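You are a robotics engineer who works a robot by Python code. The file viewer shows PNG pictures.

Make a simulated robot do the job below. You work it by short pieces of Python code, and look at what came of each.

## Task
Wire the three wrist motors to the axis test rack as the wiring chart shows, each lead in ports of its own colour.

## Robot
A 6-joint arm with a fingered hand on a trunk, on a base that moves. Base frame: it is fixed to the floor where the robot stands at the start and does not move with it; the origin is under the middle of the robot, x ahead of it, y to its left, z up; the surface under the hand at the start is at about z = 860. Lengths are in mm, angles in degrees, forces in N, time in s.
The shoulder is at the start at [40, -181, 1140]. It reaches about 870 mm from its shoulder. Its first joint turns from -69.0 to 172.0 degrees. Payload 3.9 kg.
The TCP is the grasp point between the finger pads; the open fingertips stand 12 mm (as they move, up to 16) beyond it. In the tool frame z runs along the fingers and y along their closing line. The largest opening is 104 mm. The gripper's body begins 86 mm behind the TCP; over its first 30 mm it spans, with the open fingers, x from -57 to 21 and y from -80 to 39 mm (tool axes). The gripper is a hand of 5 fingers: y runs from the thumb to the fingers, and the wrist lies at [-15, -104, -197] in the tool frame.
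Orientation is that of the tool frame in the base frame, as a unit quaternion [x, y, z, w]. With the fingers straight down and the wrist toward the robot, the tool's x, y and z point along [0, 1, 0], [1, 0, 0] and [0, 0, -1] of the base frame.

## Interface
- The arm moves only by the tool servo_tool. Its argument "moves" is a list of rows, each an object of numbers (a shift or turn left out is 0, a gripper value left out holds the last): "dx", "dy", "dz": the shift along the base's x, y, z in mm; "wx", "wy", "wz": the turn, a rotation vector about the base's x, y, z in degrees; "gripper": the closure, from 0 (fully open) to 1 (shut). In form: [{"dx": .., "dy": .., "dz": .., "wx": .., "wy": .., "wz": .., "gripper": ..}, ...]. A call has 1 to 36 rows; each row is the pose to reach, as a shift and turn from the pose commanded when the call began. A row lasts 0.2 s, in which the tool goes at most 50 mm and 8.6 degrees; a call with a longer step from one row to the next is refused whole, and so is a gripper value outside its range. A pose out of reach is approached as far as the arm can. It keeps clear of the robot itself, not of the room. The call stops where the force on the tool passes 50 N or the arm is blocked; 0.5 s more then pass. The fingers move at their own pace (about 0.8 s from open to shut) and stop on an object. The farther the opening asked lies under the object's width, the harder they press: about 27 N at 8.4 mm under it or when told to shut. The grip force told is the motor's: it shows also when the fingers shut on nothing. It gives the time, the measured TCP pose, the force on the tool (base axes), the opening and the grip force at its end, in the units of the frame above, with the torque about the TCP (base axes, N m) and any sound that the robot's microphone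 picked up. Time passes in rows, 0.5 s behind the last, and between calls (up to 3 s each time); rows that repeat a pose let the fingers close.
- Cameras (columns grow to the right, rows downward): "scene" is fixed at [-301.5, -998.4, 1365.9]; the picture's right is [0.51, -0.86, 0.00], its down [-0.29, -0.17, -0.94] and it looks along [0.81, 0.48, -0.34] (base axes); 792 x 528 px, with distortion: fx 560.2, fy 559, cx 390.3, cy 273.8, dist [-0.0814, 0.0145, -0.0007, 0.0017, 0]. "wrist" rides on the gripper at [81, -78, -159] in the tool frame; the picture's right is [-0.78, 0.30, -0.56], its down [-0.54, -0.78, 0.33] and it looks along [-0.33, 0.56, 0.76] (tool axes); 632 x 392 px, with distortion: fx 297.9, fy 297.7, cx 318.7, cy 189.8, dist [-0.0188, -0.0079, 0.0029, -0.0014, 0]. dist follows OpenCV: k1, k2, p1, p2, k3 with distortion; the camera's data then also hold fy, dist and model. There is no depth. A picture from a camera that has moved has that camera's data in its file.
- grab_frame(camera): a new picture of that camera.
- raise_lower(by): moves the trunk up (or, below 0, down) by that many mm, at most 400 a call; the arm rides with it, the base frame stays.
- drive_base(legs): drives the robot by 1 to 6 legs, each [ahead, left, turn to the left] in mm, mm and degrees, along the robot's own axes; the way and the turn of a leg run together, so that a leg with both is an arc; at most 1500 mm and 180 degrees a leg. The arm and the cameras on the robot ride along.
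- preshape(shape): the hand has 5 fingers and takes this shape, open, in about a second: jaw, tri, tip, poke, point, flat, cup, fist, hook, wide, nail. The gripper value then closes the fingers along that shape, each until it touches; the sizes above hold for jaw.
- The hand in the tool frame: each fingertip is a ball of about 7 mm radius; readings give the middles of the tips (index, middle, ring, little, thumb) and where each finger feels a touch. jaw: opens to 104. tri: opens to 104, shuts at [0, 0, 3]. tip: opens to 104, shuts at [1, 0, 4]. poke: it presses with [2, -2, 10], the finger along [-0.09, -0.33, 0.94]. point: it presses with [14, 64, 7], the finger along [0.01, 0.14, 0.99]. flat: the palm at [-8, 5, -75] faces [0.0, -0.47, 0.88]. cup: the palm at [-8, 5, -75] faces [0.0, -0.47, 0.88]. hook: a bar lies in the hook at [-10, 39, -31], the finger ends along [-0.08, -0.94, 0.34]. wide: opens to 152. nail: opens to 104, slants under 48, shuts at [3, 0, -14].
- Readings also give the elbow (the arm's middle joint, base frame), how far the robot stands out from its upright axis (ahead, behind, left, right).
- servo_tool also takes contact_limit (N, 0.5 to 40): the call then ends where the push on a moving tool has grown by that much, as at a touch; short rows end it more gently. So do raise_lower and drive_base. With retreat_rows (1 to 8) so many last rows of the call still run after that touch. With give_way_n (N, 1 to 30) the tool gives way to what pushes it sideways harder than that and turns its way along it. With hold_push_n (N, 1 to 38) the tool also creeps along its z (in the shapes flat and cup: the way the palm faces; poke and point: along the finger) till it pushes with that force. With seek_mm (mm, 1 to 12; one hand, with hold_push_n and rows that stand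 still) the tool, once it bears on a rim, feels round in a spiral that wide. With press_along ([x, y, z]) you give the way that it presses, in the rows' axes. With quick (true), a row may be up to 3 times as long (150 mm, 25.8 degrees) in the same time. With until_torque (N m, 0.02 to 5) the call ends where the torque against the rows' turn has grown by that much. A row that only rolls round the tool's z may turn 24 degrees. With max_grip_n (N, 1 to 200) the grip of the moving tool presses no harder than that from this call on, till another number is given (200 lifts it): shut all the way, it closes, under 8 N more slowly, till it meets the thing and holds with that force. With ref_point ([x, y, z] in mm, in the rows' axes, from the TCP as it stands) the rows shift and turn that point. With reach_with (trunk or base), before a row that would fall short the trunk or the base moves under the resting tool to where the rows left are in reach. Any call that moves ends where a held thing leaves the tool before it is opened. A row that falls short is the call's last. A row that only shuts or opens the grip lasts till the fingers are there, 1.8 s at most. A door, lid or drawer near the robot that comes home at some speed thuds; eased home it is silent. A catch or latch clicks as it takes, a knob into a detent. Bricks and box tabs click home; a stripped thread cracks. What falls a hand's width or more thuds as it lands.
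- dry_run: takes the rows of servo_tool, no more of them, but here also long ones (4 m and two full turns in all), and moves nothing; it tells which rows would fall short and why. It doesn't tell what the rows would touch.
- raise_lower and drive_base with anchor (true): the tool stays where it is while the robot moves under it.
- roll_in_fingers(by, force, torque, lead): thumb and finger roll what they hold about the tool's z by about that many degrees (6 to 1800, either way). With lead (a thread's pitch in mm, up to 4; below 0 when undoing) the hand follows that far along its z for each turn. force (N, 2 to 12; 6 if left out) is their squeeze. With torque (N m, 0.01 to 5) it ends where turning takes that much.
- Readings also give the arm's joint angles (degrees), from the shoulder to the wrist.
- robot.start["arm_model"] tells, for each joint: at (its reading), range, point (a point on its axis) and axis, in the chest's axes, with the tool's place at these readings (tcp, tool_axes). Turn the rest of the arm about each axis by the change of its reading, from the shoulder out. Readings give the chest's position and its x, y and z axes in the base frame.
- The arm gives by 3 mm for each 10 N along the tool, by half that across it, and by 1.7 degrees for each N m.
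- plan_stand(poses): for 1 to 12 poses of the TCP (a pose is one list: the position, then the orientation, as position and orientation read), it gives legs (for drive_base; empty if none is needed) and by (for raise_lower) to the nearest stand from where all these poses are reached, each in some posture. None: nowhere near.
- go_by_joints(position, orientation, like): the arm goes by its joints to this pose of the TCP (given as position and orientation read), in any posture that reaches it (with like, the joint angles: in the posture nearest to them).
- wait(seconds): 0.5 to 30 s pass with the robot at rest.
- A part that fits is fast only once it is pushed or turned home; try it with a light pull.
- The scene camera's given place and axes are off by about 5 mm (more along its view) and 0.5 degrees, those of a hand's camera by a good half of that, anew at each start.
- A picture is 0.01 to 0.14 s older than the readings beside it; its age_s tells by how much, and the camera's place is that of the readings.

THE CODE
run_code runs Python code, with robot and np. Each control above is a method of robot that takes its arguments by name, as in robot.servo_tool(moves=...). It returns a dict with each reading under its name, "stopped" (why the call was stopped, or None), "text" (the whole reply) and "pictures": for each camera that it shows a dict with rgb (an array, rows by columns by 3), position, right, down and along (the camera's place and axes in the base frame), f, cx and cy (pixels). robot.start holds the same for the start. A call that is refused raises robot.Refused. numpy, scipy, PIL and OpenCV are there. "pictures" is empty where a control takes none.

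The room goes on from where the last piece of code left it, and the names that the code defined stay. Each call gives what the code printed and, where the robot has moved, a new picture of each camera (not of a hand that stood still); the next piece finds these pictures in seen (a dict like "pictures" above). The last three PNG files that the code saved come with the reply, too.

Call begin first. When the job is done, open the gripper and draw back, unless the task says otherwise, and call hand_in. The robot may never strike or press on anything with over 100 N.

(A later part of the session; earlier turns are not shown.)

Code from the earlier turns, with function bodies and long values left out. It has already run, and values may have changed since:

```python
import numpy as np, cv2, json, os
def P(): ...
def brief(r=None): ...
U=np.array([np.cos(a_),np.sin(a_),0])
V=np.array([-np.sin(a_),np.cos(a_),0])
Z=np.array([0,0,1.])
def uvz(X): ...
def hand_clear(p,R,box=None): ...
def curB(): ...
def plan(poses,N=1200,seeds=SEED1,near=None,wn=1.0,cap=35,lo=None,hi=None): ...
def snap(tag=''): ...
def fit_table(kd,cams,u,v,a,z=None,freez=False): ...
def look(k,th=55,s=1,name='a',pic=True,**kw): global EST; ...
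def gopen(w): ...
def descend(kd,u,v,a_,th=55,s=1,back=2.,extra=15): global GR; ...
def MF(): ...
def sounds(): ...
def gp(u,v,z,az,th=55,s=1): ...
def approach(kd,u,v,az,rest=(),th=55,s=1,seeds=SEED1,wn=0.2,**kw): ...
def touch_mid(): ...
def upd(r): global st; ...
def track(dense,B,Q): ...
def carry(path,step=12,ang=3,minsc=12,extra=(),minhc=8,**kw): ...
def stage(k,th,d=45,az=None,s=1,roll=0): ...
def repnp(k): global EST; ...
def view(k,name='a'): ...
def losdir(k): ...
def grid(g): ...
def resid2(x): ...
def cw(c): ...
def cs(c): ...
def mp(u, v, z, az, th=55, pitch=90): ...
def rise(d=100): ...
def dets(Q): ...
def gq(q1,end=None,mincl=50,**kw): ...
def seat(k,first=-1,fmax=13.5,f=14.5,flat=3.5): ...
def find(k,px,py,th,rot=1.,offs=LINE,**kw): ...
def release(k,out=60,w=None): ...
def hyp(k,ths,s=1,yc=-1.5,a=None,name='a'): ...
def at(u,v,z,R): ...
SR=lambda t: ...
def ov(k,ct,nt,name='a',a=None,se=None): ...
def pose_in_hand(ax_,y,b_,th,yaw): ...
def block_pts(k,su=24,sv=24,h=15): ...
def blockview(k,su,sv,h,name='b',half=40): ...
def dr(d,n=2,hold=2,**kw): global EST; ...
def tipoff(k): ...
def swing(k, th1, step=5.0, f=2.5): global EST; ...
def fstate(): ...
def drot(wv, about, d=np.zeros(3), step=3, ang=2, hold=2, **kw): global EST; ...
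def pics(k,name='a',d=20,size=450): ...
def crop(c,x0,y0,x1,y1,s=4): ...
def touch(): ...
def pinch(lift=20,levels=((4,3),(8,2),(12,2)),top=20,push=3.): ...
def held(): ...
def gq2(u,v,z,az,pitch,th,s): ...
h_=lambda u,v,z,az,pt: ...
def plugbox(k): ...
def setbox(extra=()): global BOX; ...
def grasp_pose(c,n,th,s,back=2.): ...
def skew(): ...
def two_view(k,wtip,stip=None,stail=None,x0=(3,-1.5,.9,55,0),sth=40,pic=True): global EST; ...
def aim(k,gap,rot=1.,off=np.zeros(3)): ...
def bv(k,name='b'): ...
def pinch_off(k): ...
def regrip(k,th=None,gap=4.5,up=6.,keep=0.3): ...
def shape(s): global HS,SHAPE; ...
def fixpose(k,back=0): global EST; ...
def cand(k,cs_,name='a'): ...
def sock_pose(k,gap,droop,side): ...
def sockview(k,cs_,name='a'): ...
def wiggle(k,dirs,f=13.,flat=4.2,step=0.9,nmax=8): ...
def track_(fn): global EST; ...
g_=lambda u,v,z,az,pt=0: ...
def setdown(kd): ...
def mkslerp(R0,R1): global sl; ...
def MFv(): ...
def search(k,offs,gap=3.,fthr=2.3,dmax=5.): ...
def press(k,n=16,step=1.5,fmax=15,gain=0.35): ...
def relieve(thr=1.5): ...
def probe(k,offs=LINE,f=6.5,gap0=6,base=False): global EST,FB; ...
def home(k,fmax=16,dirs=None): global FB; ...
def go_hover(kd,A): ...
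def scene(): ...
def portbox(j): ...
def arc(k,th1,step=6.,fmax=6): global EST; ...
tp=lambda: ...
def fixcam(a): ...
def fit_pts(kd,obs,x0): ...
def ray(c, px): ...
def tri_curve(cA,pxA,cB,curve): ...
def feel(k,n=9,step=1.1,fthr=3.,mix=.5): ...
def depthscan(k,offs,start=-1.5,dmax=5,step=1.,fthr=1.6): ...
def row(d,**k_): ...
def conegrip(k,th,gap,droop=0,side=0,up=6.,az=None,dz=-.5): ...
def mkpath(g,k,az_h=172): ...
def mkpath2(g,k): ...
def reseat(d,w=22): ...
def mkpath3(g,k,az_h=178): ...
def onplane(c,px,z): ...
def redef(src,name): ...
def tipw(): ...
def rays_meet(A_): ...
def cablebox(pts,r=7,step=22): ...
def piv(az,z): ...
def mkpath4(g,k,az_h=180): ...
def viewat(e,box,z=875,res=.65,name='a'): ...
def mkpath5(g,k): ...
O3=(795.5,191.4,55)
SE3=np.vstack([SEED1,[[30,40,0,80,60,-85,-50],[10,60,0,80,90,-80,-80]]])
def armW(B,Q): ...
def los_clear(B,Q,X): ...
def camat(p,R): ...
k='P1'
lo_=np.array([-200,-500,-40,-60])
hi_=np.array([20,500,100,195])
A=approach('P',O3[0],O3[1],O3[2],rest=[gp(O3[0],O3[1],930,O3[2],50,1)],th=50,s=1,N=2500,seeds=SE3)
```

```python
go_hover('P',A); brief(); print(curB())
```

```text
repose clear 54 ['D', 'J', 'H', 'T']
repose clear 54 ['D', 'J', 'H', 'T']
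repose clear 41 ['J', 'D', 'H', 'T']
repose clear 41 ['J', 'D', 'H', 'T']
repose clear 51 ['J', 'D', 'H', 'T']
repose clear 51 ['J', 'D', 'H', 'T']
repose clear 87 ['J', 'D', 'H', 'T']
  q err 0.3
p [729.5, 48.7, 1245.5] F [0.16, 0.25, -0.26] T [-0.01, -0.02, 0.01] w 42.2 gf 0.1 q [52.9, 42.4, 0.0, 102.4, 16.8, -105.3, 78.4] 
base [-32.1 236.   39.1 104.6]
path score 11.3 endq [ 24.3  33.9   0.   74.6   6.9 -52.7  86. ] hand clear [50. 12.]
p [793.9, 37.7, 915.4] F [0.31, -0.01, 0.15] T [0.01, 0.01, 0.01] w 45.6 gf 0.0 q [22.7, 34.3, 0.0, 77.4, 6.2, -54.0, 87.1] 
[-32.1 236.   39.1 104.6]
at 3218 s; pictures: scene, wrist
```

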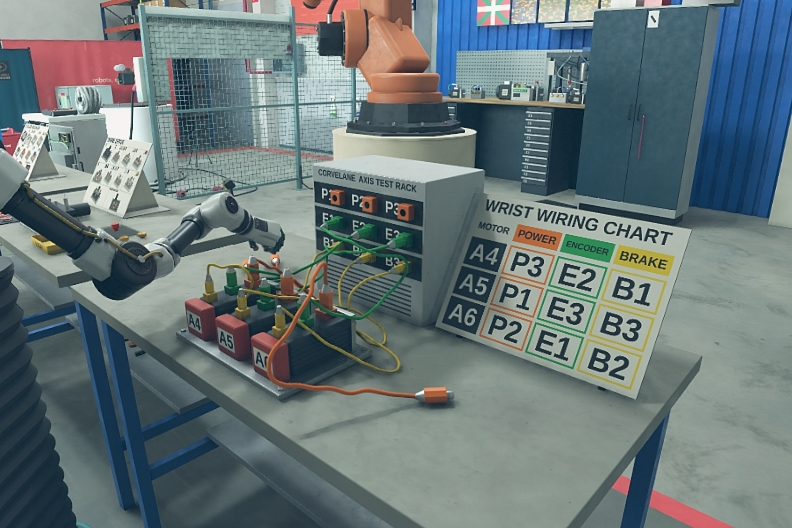

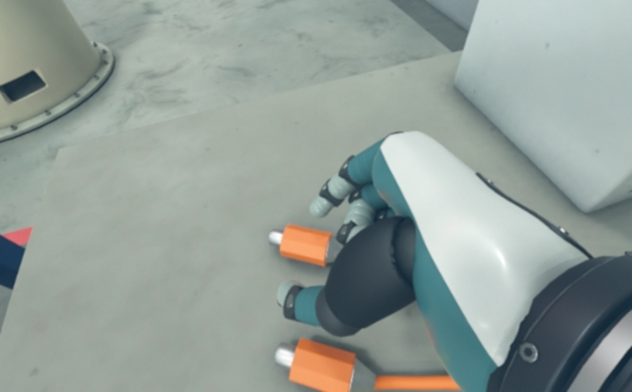

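```python
a=snap('h')
r3=fit_table('P',[a],O3[0],O3[1],O3[2]); print(r3)
r5=fit_table('P',[a],713,210,50); print(r5)
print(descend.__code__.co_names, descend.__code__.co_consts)
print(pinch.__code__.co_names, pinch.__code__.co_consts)
```

```text
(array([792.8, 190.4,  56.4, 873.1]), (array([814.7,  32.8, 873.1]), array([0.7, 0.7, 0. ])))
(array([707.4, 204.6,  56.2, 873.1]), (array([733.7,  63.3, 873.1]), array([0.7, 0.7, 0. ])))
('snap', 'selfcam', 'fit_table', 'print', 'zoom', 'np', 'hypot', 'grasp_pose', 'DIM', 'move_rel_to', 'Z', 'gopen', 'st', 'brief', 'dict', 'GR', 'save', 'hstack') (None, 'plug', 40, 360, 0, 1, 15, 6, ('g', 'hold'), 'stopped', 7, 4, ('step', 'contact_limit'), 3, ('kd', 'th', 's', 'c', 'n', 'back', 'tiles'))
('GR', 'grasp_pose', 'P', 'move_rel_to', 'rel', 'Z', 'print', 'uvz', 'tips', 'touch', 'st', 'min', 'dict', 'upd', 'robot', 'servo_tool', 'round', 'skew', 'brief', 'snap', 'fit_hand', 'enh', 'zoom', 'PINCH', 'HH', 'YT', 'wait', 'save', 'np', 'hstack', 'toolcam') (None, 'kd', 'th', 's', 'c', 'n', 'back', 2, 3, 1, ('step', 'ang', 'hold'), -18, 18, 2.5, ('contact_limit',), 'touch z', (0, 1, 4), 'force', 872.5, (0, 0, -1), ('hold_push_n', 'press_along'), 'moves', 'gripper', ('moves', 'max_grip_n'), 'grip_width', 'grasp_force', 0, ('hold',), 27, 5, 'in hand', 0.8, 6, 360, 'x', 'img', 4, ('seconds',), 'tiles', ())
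at 3218 s; pictures: none, as the robot has not moved
```

```python
descend('P',792.8,190.4,56.4,th=50,s=1,back=7,extra=13)
pinch(lift=12,top=14,push=0,up=2.0); brief()
```

```text
plug [793.4 191.6  56.4 873.1]
plug [794.4 192.5  56.4 873.1]
touch z [868.8 905.7 871.8] ['touch: [[-5.1, 27.5, 11.0], -, -, -, -]'] [0.2, -0.1, 2.3]
4 18.6 3.7 872.8 [ 0.2 35.2  0.9] [-0.1 -2.4  3.8]
8 17.1 7.8 872.7 [ 0.9 34.   0.7] [ 0.6 -1.7  3.6]
12 17.1 12.0 872.6 [ 0.9 34.   0.7] [ 0.6 -1.7  3.6]
13.0 17.1 13.0 877.5 [-0.7 33.8  0.5] [-0.2 -1.8  3.4]
14 16.8 14.1 877.5 [ 0.4 33.6  2.8] [ 1.2 -1.2  4.7]
[ 2.1 32.8  2.2] [ 0.2 -2.2  3.3]
p [809.3, 25.5, 890.2] F [-0.65, -0.31, -0.74] T [0.01, 0.01, 0.0] w 17.0 gf 13.8 q [26.5, 34.3, 0.0, 67.9, 11.5, -48.7, 81.5] 
   > touch: [[0.6, 9.5, 4.2], -, -, -, [-0.7, -14.1, 2.0]]
in hand [ 7.9 -1.9  1.  50.1 -0.7]
['touch: [[1.5, 11.0, 4.2], -, -, -, [1.1, -13.2, 3.5]]'] 17.1 14.2
p [809.3, 25.5, 890.2] F [-0.13, -0.03, -0.39] T [0.03, 0.03, 0.0] w 17.1 gf 14.2 q [26.5, 34.3, 0.0, 67.9, 11.5, -48.6, 81.5] 
   > touch: [[1.5, 11.0, 4.2], -, -, -, [1.1, -13.2, 3.5]]
at 3236 s; pictures: scene, wrist, a.png
```

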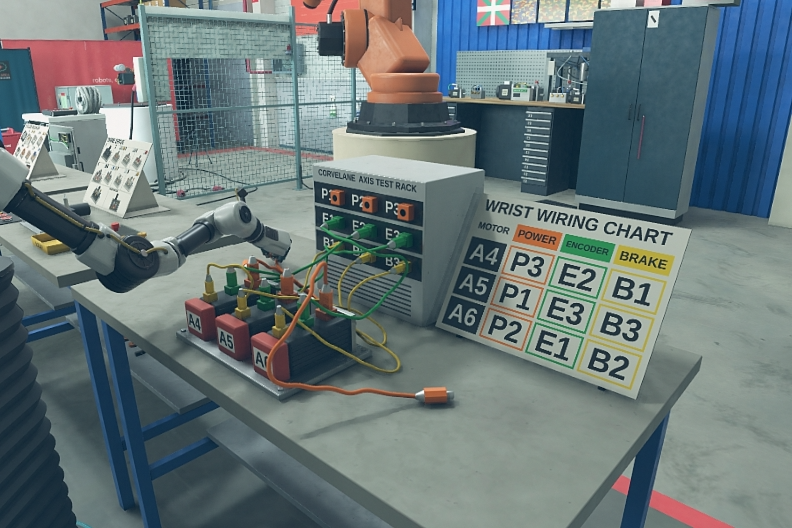

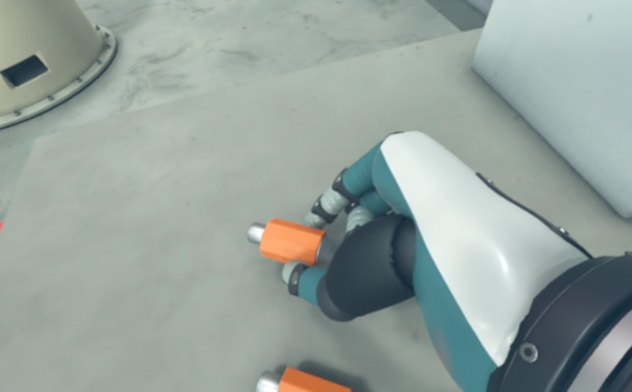

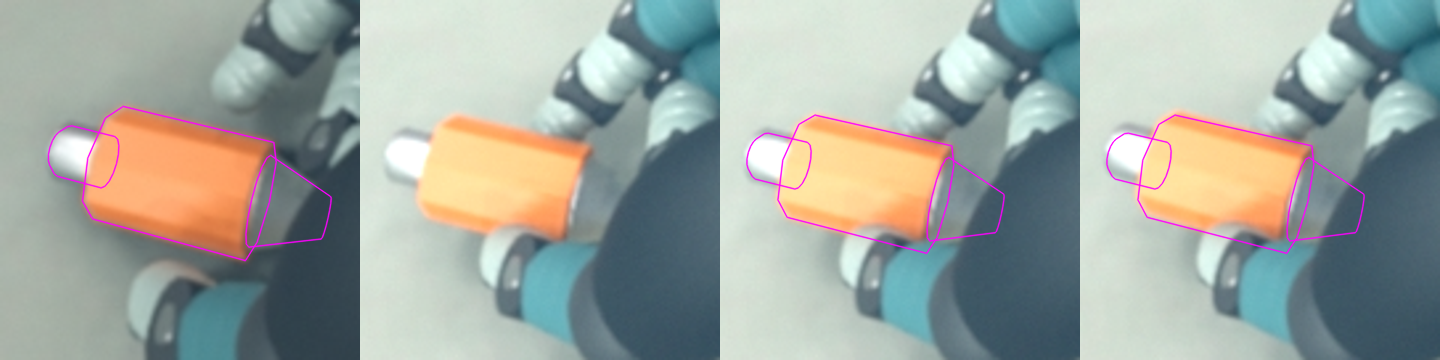

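```python
path=[gp(788,183,915,56,50,1),gp(720,170,960,35,50,1),gp(705,70,1050,10,50,1),gp(665,-30,1120,0,50,1),stage(k,50,40)]
r=carry(path,extra=[stage(k,55,20,roll=40),stage(k,55,-12,roll=40)],minsc=16,thr=20,minhc=5)
print(r); brief(); print(curB())
look(k,50,pic=False); hyp(k,(55,70,85),yc=None)
```

```text
restand [-47.5 276.2  16.4 195. ] covers 17 / 17 score 28.2
anchor score 27.1 1 ((0, 1), (3,), (2,)) [ 38.    4.1   0.   56.1 -31.1 -52.8 100.2]
base [-45.6 275.1  17.1 193.7] drift [-0.1  0.3  0.7] q [36.8, 4.2, 0.0, 59.1, -30.9, -54.3, 99.8] w 17.5
p [609.9, -256.7, 1109.1] F [-0.28, -0.12, -0.01] T [-0.02, 0.01, 0.01] w 17.5 gf 14.2 q [31.5, 33.0, 0.0, 80.4, -14.1, -83.6, 108.5] 
   > touch: [[-0.3, 10.8, 4.6], -, -, -, [-0.8, -12.9, 2.8]]
True
p [609.9, -256.7, 1109.1] F [-0.28, -0.12, -0.01] T [-0.02, 0.01, 0.01] w 17.5 gf 14.2 q [31.5, 33.0, 0.0, 80.4, -14.1, -83.6, 108.5] 
   > touch: [[-0.3, 10.8, 4.6], -, -, -, [-0.8, -12.9, 2.8]]
[-45.6 275.1  17.1 195.8]
pnp ['P1', 'P2', 'P3'] shift uvz [-1.  -0.1 -0.8] [0.03, 0.06, 0.01] res 0.2
fit [ 7.2 -1.6  1.  50.  -0.2] tip-port uvz [-38.7   1.4  -1.2] axis err [-0.  -0.  -0.3]
55 [ 7.6 -1.8  1.2 54.6 -1.9]
70 [ 9.4 -2.9  1.3 69.8 -7.5]
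85 [10.5 -4.4  1.3 84.5 -8.3]
at 3253 s; pictures: scene, wrist, a.png
```

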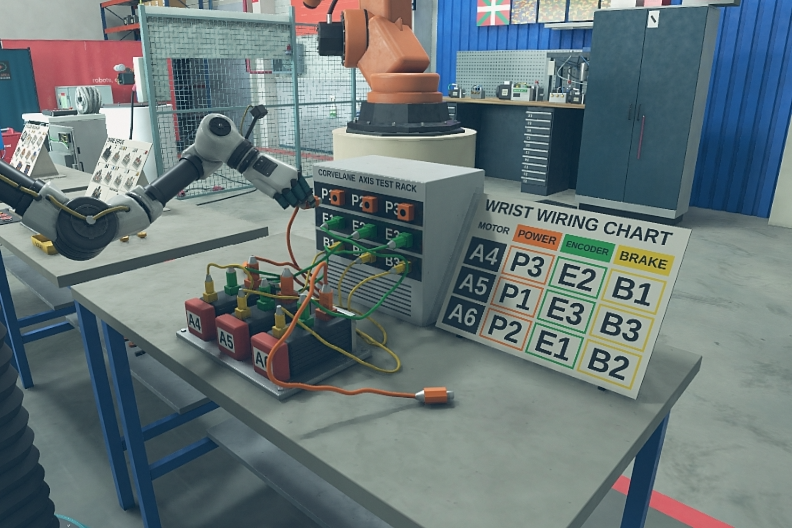

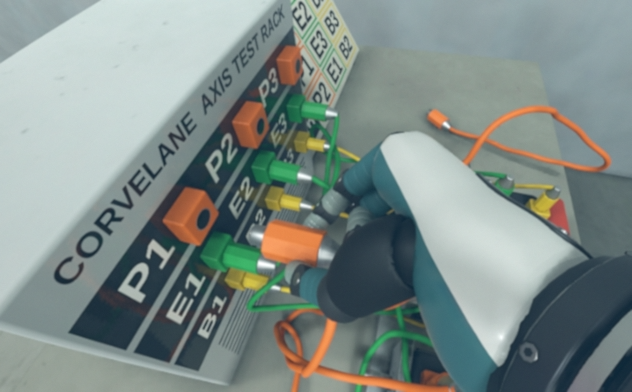

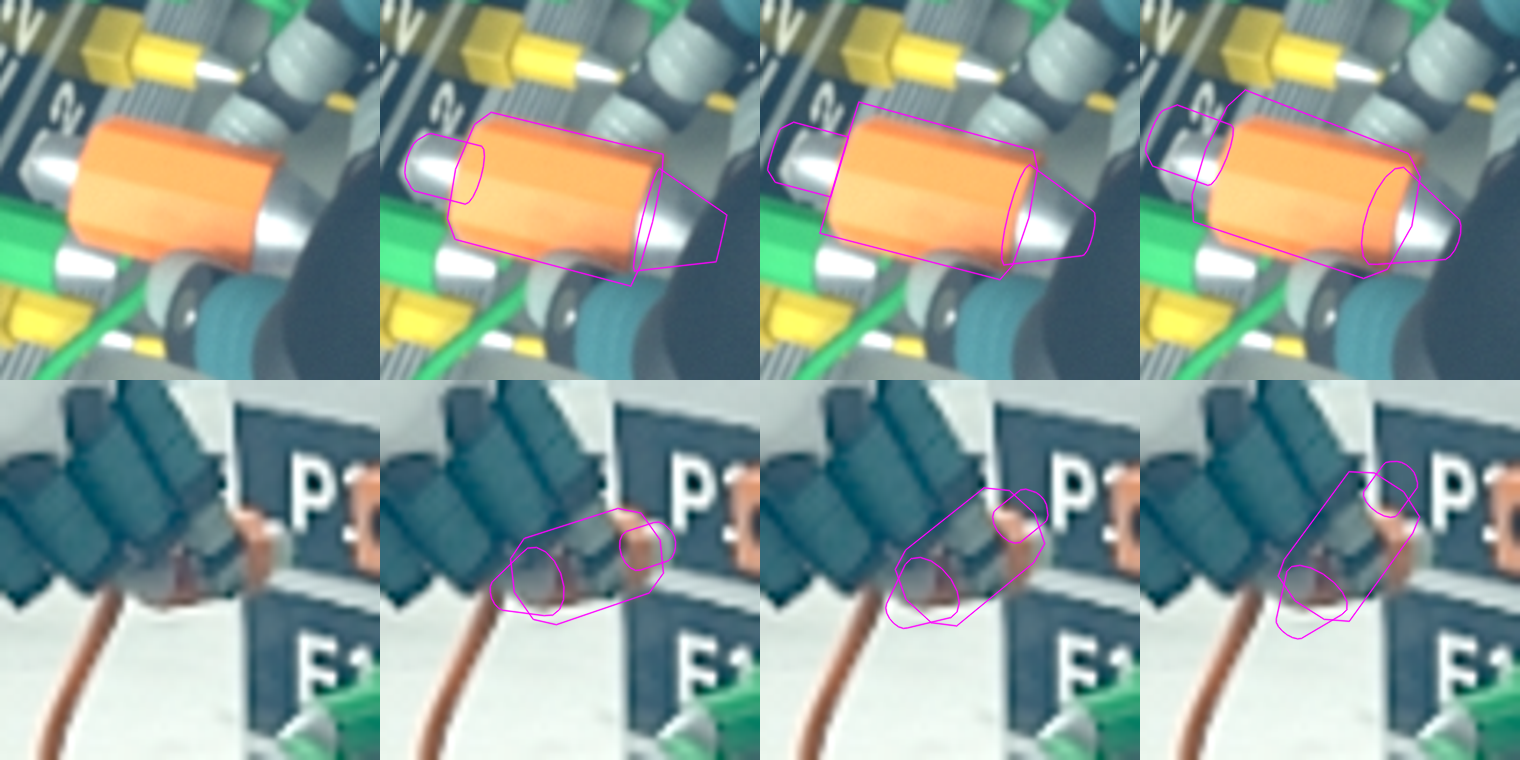

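```python
two_view(k,(31,166),(281,169),(122,198),x0=(7.4,-1.7,1.0,51,-1),sth=6)
```

```text
fit [ 8.  -1.7  0.7 51.9 -3.6 -0.2  0.1] res [ 0.2  0.3  0.7 -0.8 -0.1  0.8  0.2  0.  -0.3  0.1 -0.4 -0.6  0.3]
at 3253 s; pictures: a.png
```

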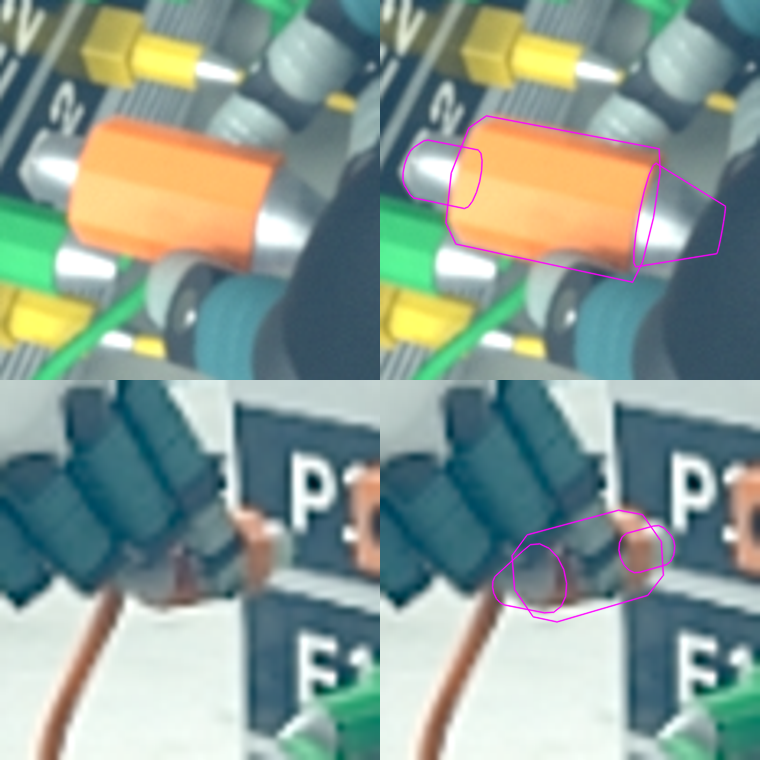

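```python
aim(k,6,rot=0.6); fixpose(k); bv(k); brief()
```

```text
aim rot [ 0.   1.1 -2.2] shift [31.9 -3.4 -0.4]
pnp ['P1', 'P2', 'P3'] shift uvz [-2.  -1.  -0.3] [0.06, 0.01, -0.03] res 0.2
vs dead reckoning [-0.   0.3 -0.3]
p [642.0, -263.6, 1108.7] F [0.13, 0.32, -0.45] T [-0.02, 0.0, -0.02] w 17.5 gf 13.8 q [40.5, 29.2, 0.0, 67.4, -19.6, -79.8, 107.7] 
   > touch: [[0.2, 11.5, 3.8], -, -, -, [-0.3, -13.0, 1.4]]
at 3255 s; pictures: scene, wrist, b.png
```

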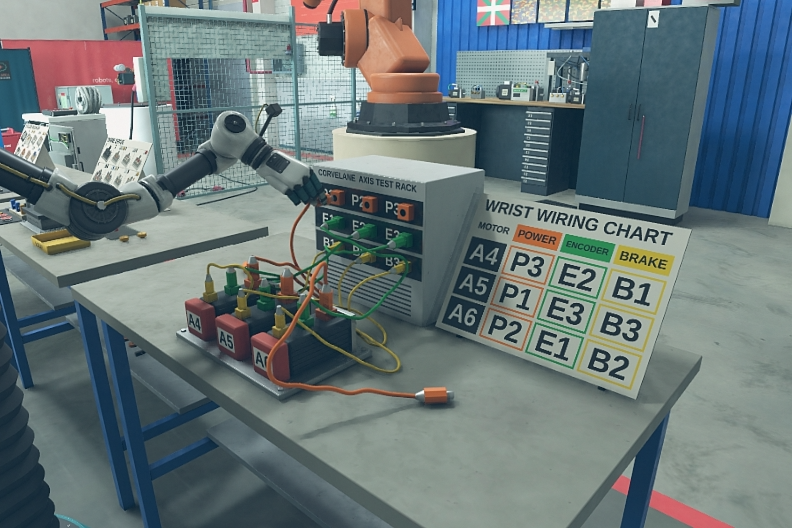

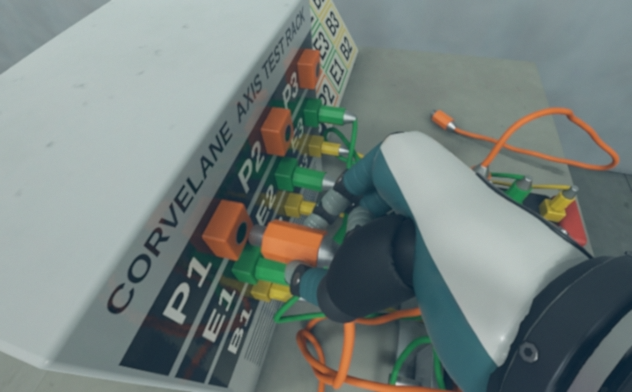

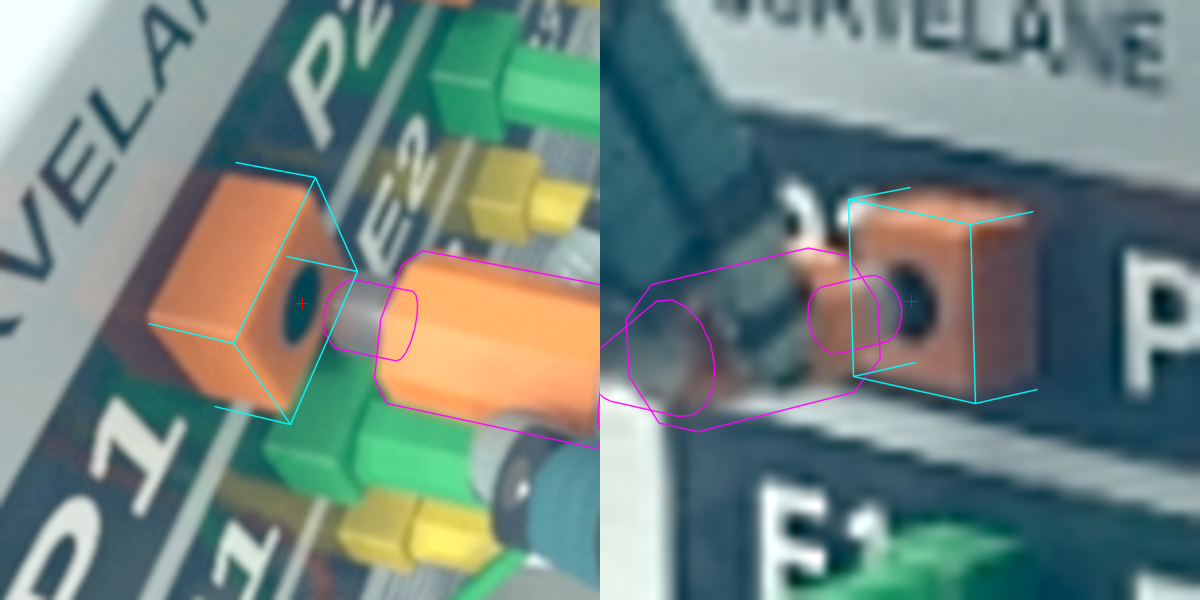

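```python
r=probe(k,[(0,0),(1.5,0),(-1.5,0),(0,1.5),(0,-1.5)],gap0=6,base=True); print(r); brief(); sockview(k,[(3,0,0),(5,0,0),(7,0,0)])
```

```text
off (0, 0) [-0.3, -0.3, -0.1, 0.5] lat [ 0.   1.  -0.2]
True
1.3:1.1(0.6,0.4) 2.2:3.0(0.2,-0.0) 2.2:4.9(1.0,-0.1) 4.9:3.8(1.1,-0.4) 5.2:4.9(0.8,0.0) 5.4:6.7(0.9,-0.6)
['touch: [[0.4, 11.1, 3.6], -, -, -, [0.4, -13.0, 2.7]]']
True
p [656.8, -267.5, 1109.1] F [-6.59, 2.3, -0.62] T [0.03, 0.03, 0.08] w 16.5 gf 14.2 q [44.8, 28.0, 0.0, 60.3, -21.6, -76.4, 107.4] 
   > touch: [[0.4, 11.1, 3.6], -, -, -, [0.4, -13.0, 2.7]]
at 3266 s; pictures: scene, wrist, b.png, a.png
```

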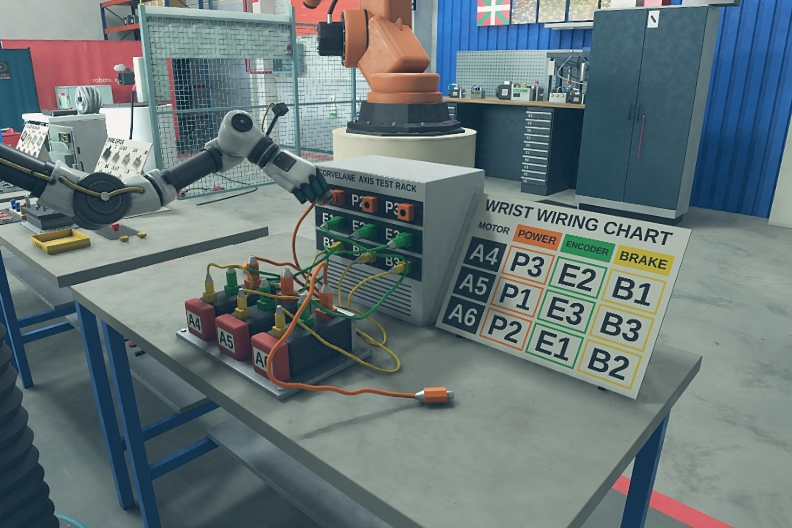

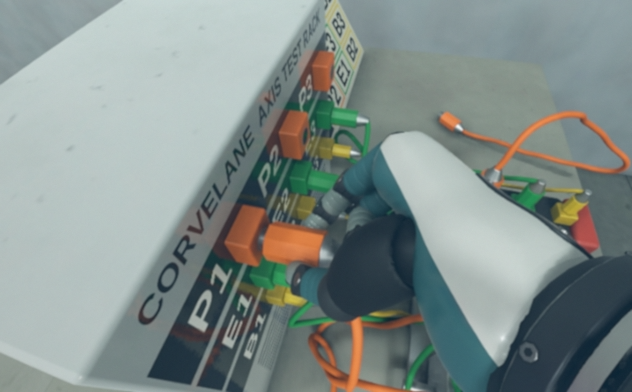

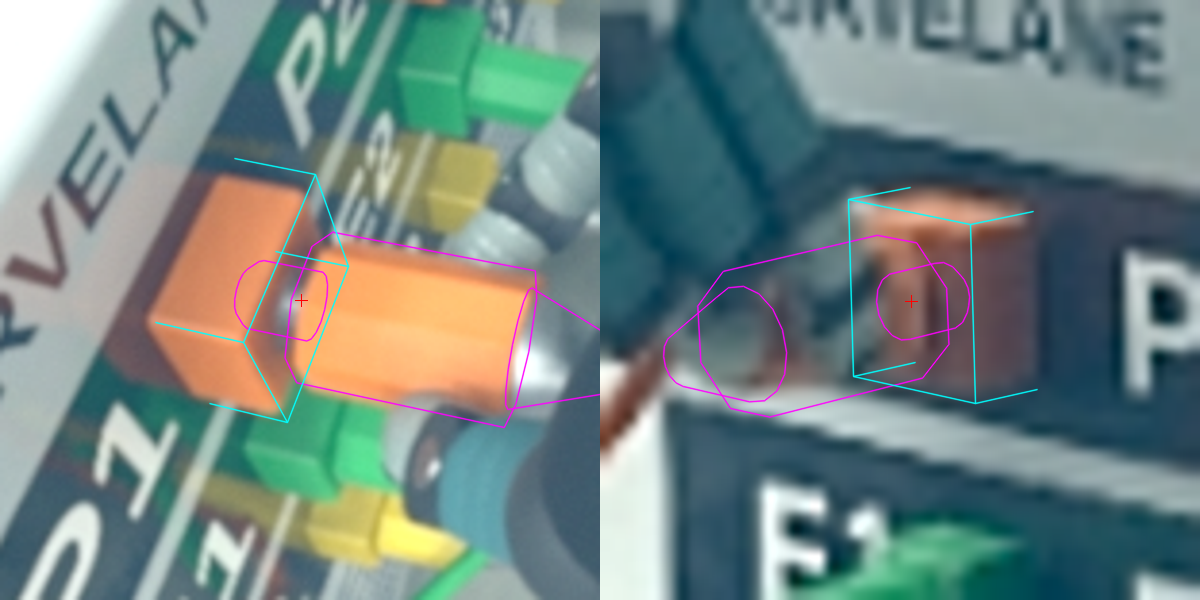

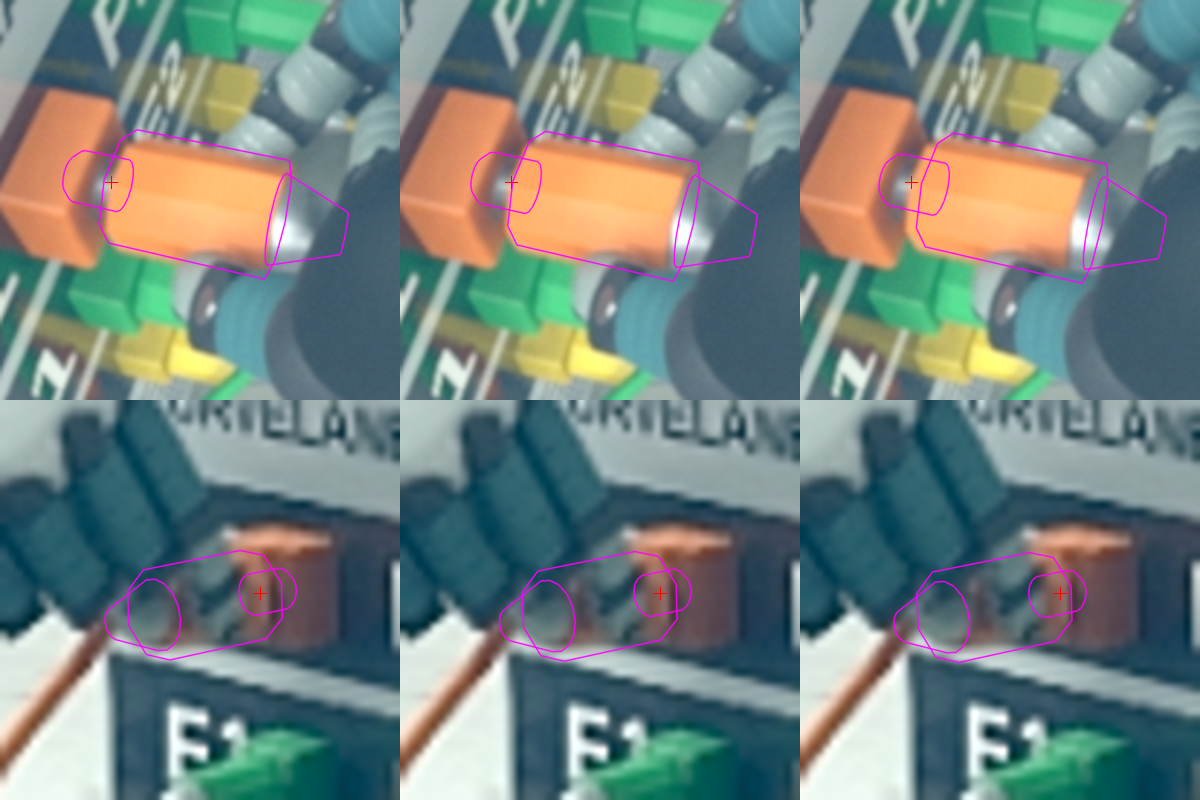

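```python
regrip(k,th=52,gap=3.8,up=6,keep=.5); brief()
```

```text
pinch rel port [-29.8   2.5  -0.7]
[ 0.   0.  -0.3] []
clear (np.float64(38.27061903952201), 4)
[-0.1 -0.1  0. ] None
4 13.3 4.0 [-0.7 -0.1 -0.2] [ 1.  28.6  1.5] [ 0.5 -0.1  3.6]
8 12.8 8.2 [-1.7 -0.1 -0.2] [ 2.1 26.9  1.2] [ 0.4 -0.2  3.4]
p [637.9, -262.8, 1109.2] F [-1.65, 0.22, -0.17] T [0.0, 0.05, -0.01] w 12.8 gf 8.2 q [39.8, 29.3, 0.0, 68.4, -19.9, -79.6, 104.7] 
   > touch: [[2.9, 8.4, 4.2], -, -, -, [2.4, -9.9, 3.1]]
at 3275 s; pictures: scene, wrist, a.png
```

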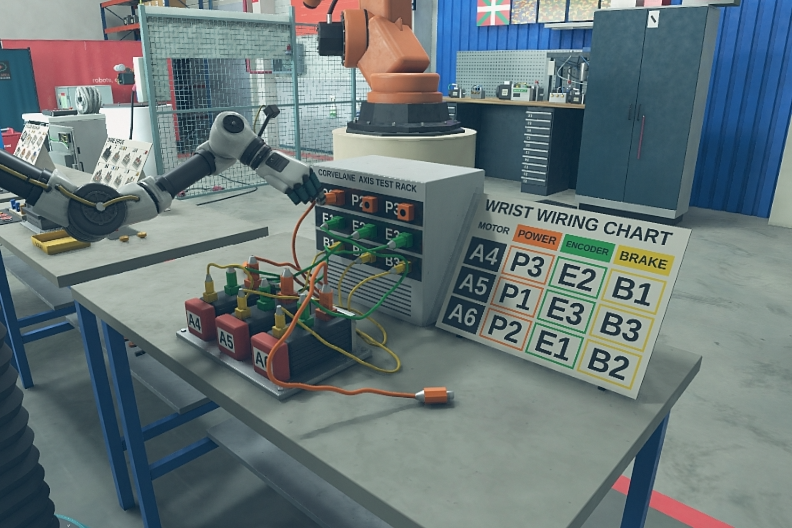

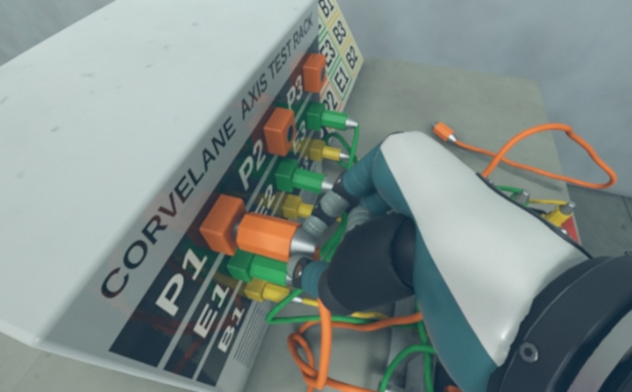

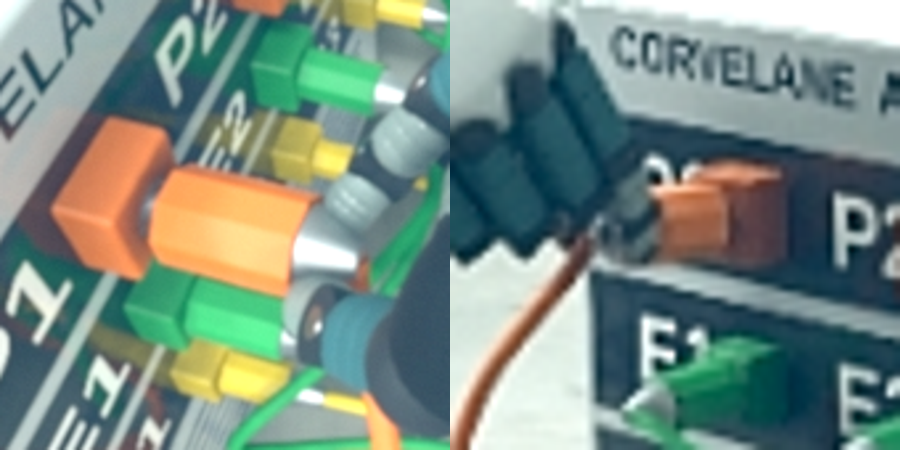

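```python
r=home(k,fmax=19,dirs=[Z,V,-V,-Z]); print(r); brief()
```

```text
[-2.6 -0.2  0.2] [ 1.6 22.7  2.5] [0.8 0.  3. ]
0.2:5.3(0.1,-0.3) -0.7:7.8(0.1,0.5) -0.5:9.3(0.0,0.3) -0.1:12.0(-0.5,-0.3) 1.6:13.6(-0.6,0.2) 2.0:16.4(-0.5,-0.5) 2.6:18.2(-0.5,-0.3) 3.2:22.0(-0.7,0.0)
[ 4.7 23.1  3. ] [-1.   1.6  2.2] ['touch: [[2.0, 10.2, 3.7], -, -, -, [-0.8, -6.6, 2.6]]']
[0. 0. 1.] -0.1:20.0(-0.2,1.9) -0.3:17.7(-1.0,1.4) -2.1:15.2(-2.3,1.6) -2.1:14.7(-3.1,1.4) -2.0:16.3(-5.4,0.8)
[0. 1. 0.] -2.2:14.2(-2.3,-5.0) -2.1:14.9(-2.7,-4.3) -1.2:14.6(-3.2,-3.2)
[-0. -1.  0.] -1.1:16.3(2.3,1.6) -1.0:16.4(1.4,1.0) -2.5:16.0(0.4,0.9) -2.5:16.4(-0.6,0.2) 0.0:15.5(-1.0,0.9)
[ 0.  0. -1.] -0.1:14.6(-0.1,0.8) 0.3:14.6(-0.2,0.4) 0.4:15.1(-1.1,0.0) -1.6:15.2(-1.0,-0.2) -1.6:15.0(-0.5,-0.9)
False
p [639.5, -267.3, 1107.6] F [-14.86, 2.18, 0.47] T [-0.05, 0.02, -0.16] w 8.7 gf 26.9 q [41.3, 29.1, 0.0, 65.0, -20.6, -77.9, 104.9] 
   > touch: [[2.8, 9.4, 3.9], -, -, -, [-2.3, -5.5, 0.8]]
at 3296 s; pictures: scene, wrist, a.png
```

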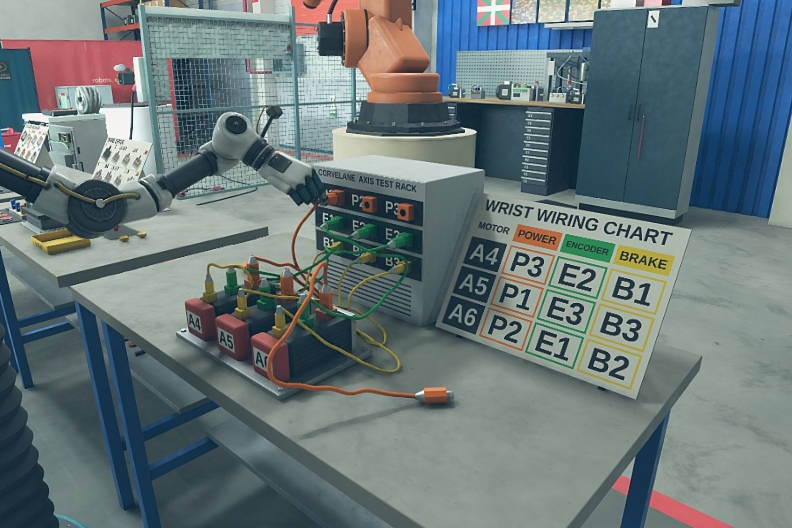

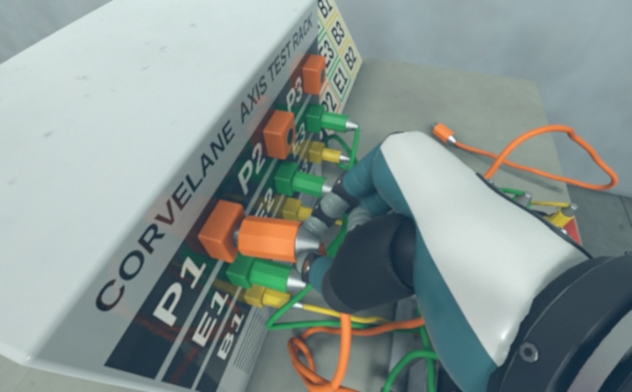

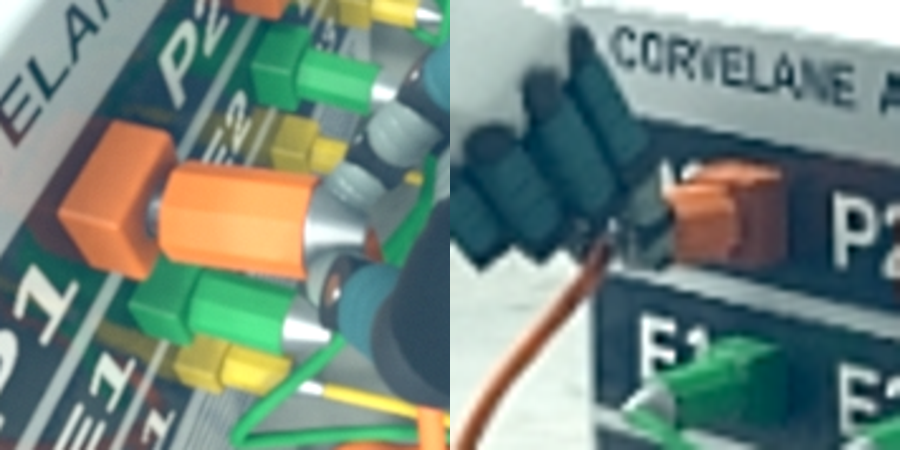

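```python
dr(-3.5*U+0.0*V); print(MF())
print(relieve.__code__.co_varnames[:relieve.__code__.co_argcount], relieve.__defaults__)
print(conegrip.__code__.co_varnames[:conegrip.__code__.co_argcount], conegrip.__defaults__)
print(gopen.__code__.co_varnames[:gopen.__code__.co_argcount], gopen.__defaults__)
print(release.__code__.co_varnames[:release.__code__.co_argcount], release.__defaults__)
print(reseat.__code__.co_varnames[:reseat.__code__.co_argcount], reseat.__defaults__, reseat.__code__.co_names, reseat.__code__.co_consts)
brief(); sockview(k,[(4.5,0,0),(4.5,0,6),(4.5,0,-6)])
```

```text
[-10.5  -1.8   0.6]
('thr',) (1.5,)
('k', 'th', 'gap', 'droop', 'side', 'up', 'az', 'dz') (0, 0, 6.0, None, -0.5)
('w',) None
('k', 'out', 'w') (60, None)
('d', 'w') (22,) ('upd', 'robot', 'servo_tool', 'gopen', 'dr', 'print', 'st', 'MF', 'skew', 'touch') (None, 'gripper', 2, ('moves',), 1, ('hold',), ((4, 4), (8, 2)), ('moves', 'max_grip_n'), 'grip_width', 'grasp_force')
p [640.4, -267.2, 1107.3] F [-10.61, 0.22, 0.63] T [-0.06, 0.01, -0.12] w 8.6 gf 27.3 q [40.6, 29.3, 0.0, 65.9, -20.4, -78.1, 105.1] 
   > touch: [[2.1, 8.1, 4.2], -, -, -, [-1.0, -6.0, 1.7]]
at 3297 s; pictures: scene, wrist, a.png
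```

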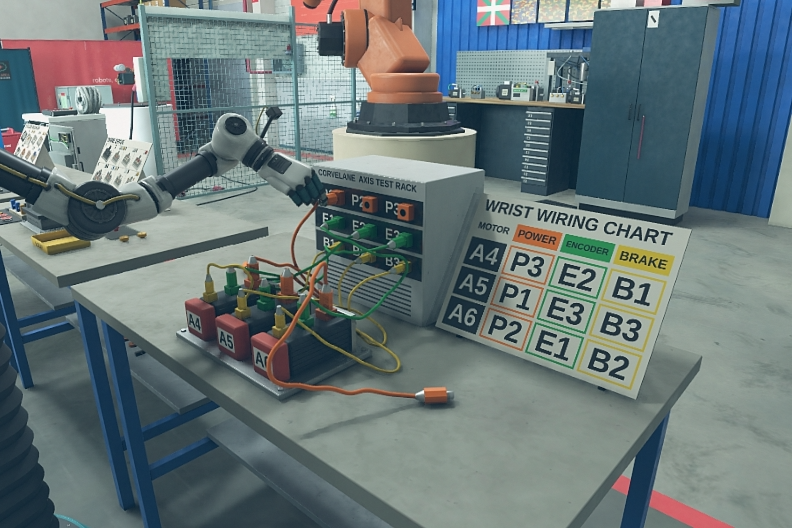

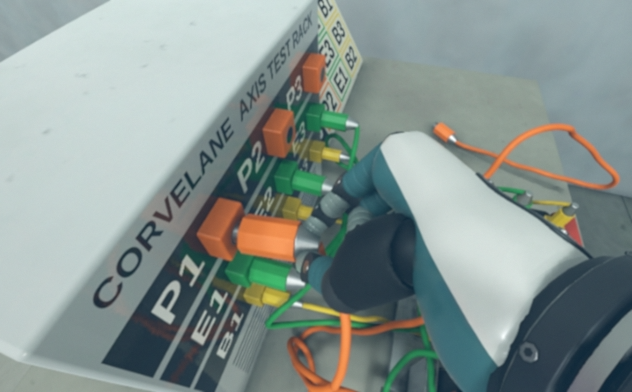

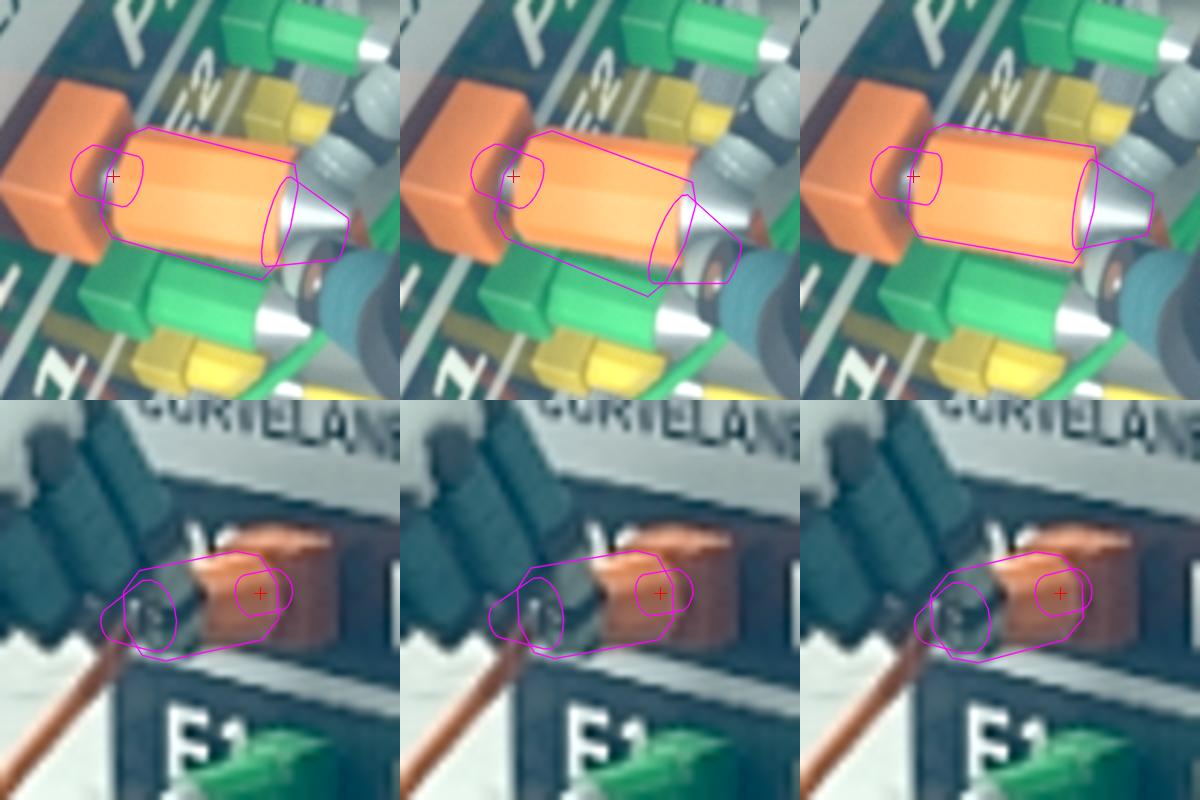

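```python
for i in range(5):
    f=MF()
    print(f)
    if f[0]>-2.5: break
    dr(-2*U)
upd(robot.servo_tool(moves=[{'gripper':0.85}],max_grip_n=8)) if False else None
gopen(34); print(MF(), sounds()); brief()
dr(-6*U+4*Z)
sockview(k,[(4.5,0,0),(4.5,4,-3),(4.5,0,-6)])
```

```text
[-10.5  -1.8   0.6]
[-7.9 -1.9 -0.1]
[-4.  -2.2  0. ]
[-3.1 -1.4 -0.4]
[-0.3 -1.1 -0.7]
[-0.3 -1.1 -0.7] []
p [637.3, -266.0, 1103.1] F [-0.47, -1.06, -0.7] T [-0.03, 0.01, -0.03] w 8.3 gf 27.3 q [39.0, 29.6, 0.0, 68.6, -19.6, -79.2, 105.1] 
   > touch: [[2.7, 6.9, 2.3], -, -, -, [2.1, -5.4, 2.3]]
at 3301 s; pictures: scene, wrist, a.png
```

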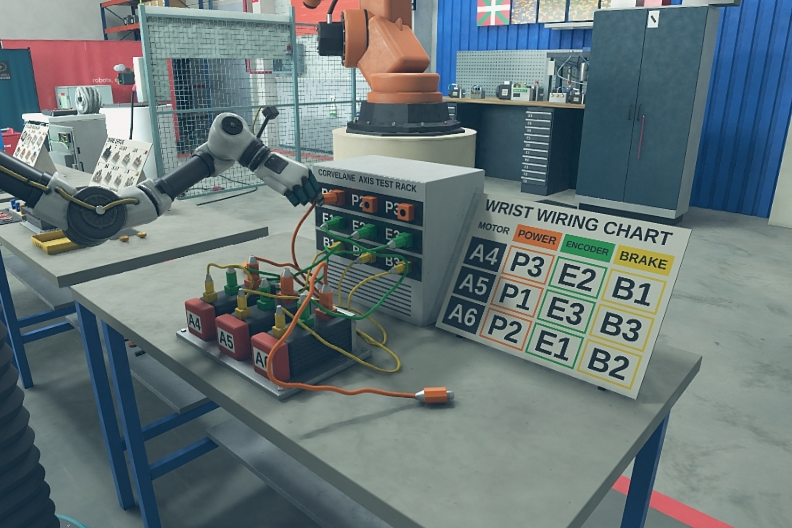

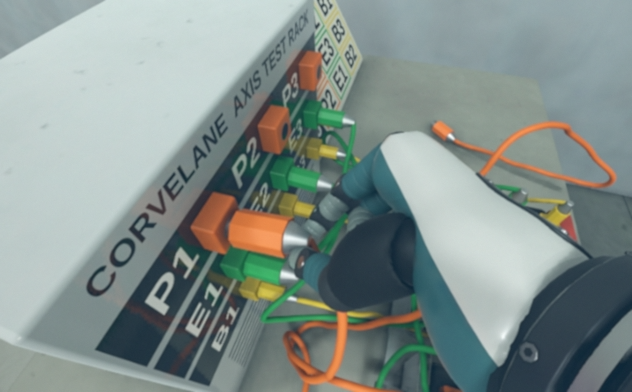

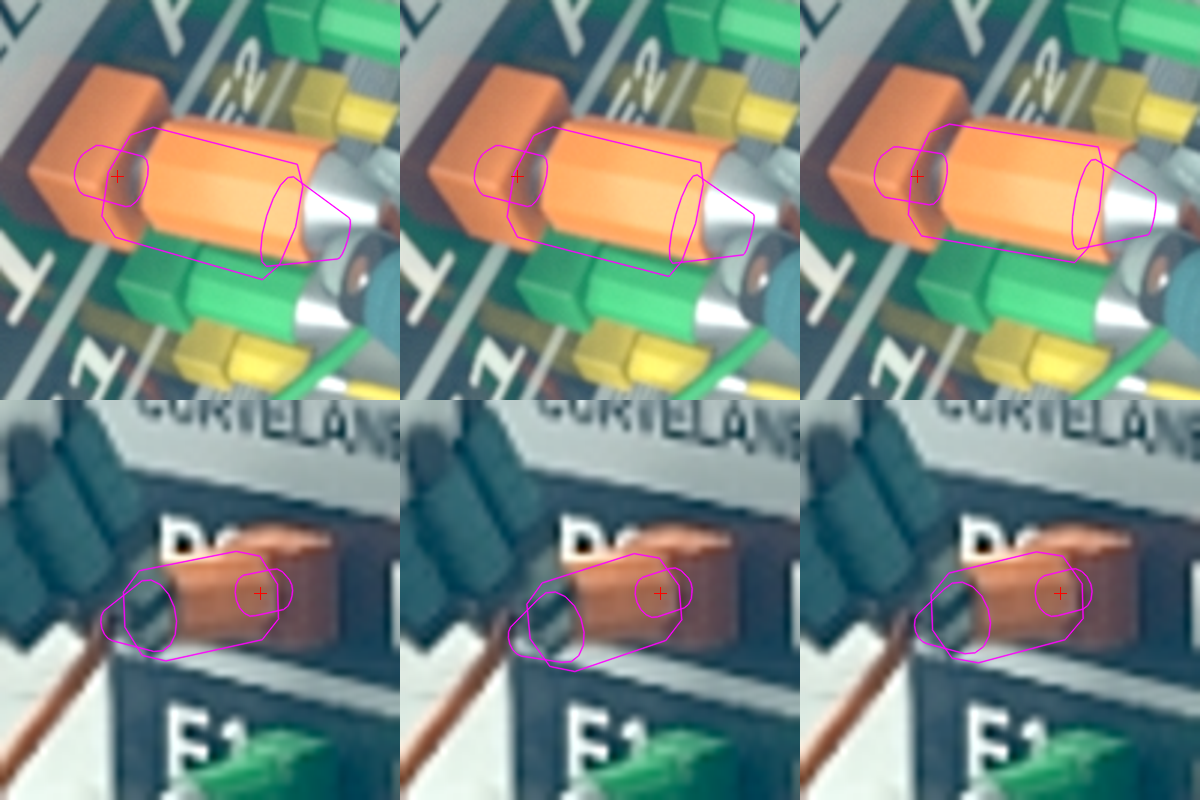

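```python
print(MF()); brief(); print(uvz(P()))
fixpose(k) 
sockview(k,[(4.5,0,0),(7,-5,-3),(7,-8,-6)])
```

```text
[ 5.6 -0.5 -3.1]
p [634.8, -263.0, 1105.1] F [5.39, -1.56, -3.07] T [0.01, 0.02, -0.02] w 7.3 gf 26.9 q [38.0, 30.2, 0.0, 70.9, -18.6, -80.5, 104.9] 
   > touch: [[3.2, 5.3, 2.5], -, -, -, [4.1, -4.6, 1.3]]
[ 673.8 -134.7 1105.1]
pnp ['P1', 'P2', 'P3'] shift uvz [-2.8 -2.1  0. ] [-0.14, 0.02, 0.25] res 2.6
vs dead reckoning [ 8.7  0.2 -6.8]
at 3301 s; pictures: a.png
```

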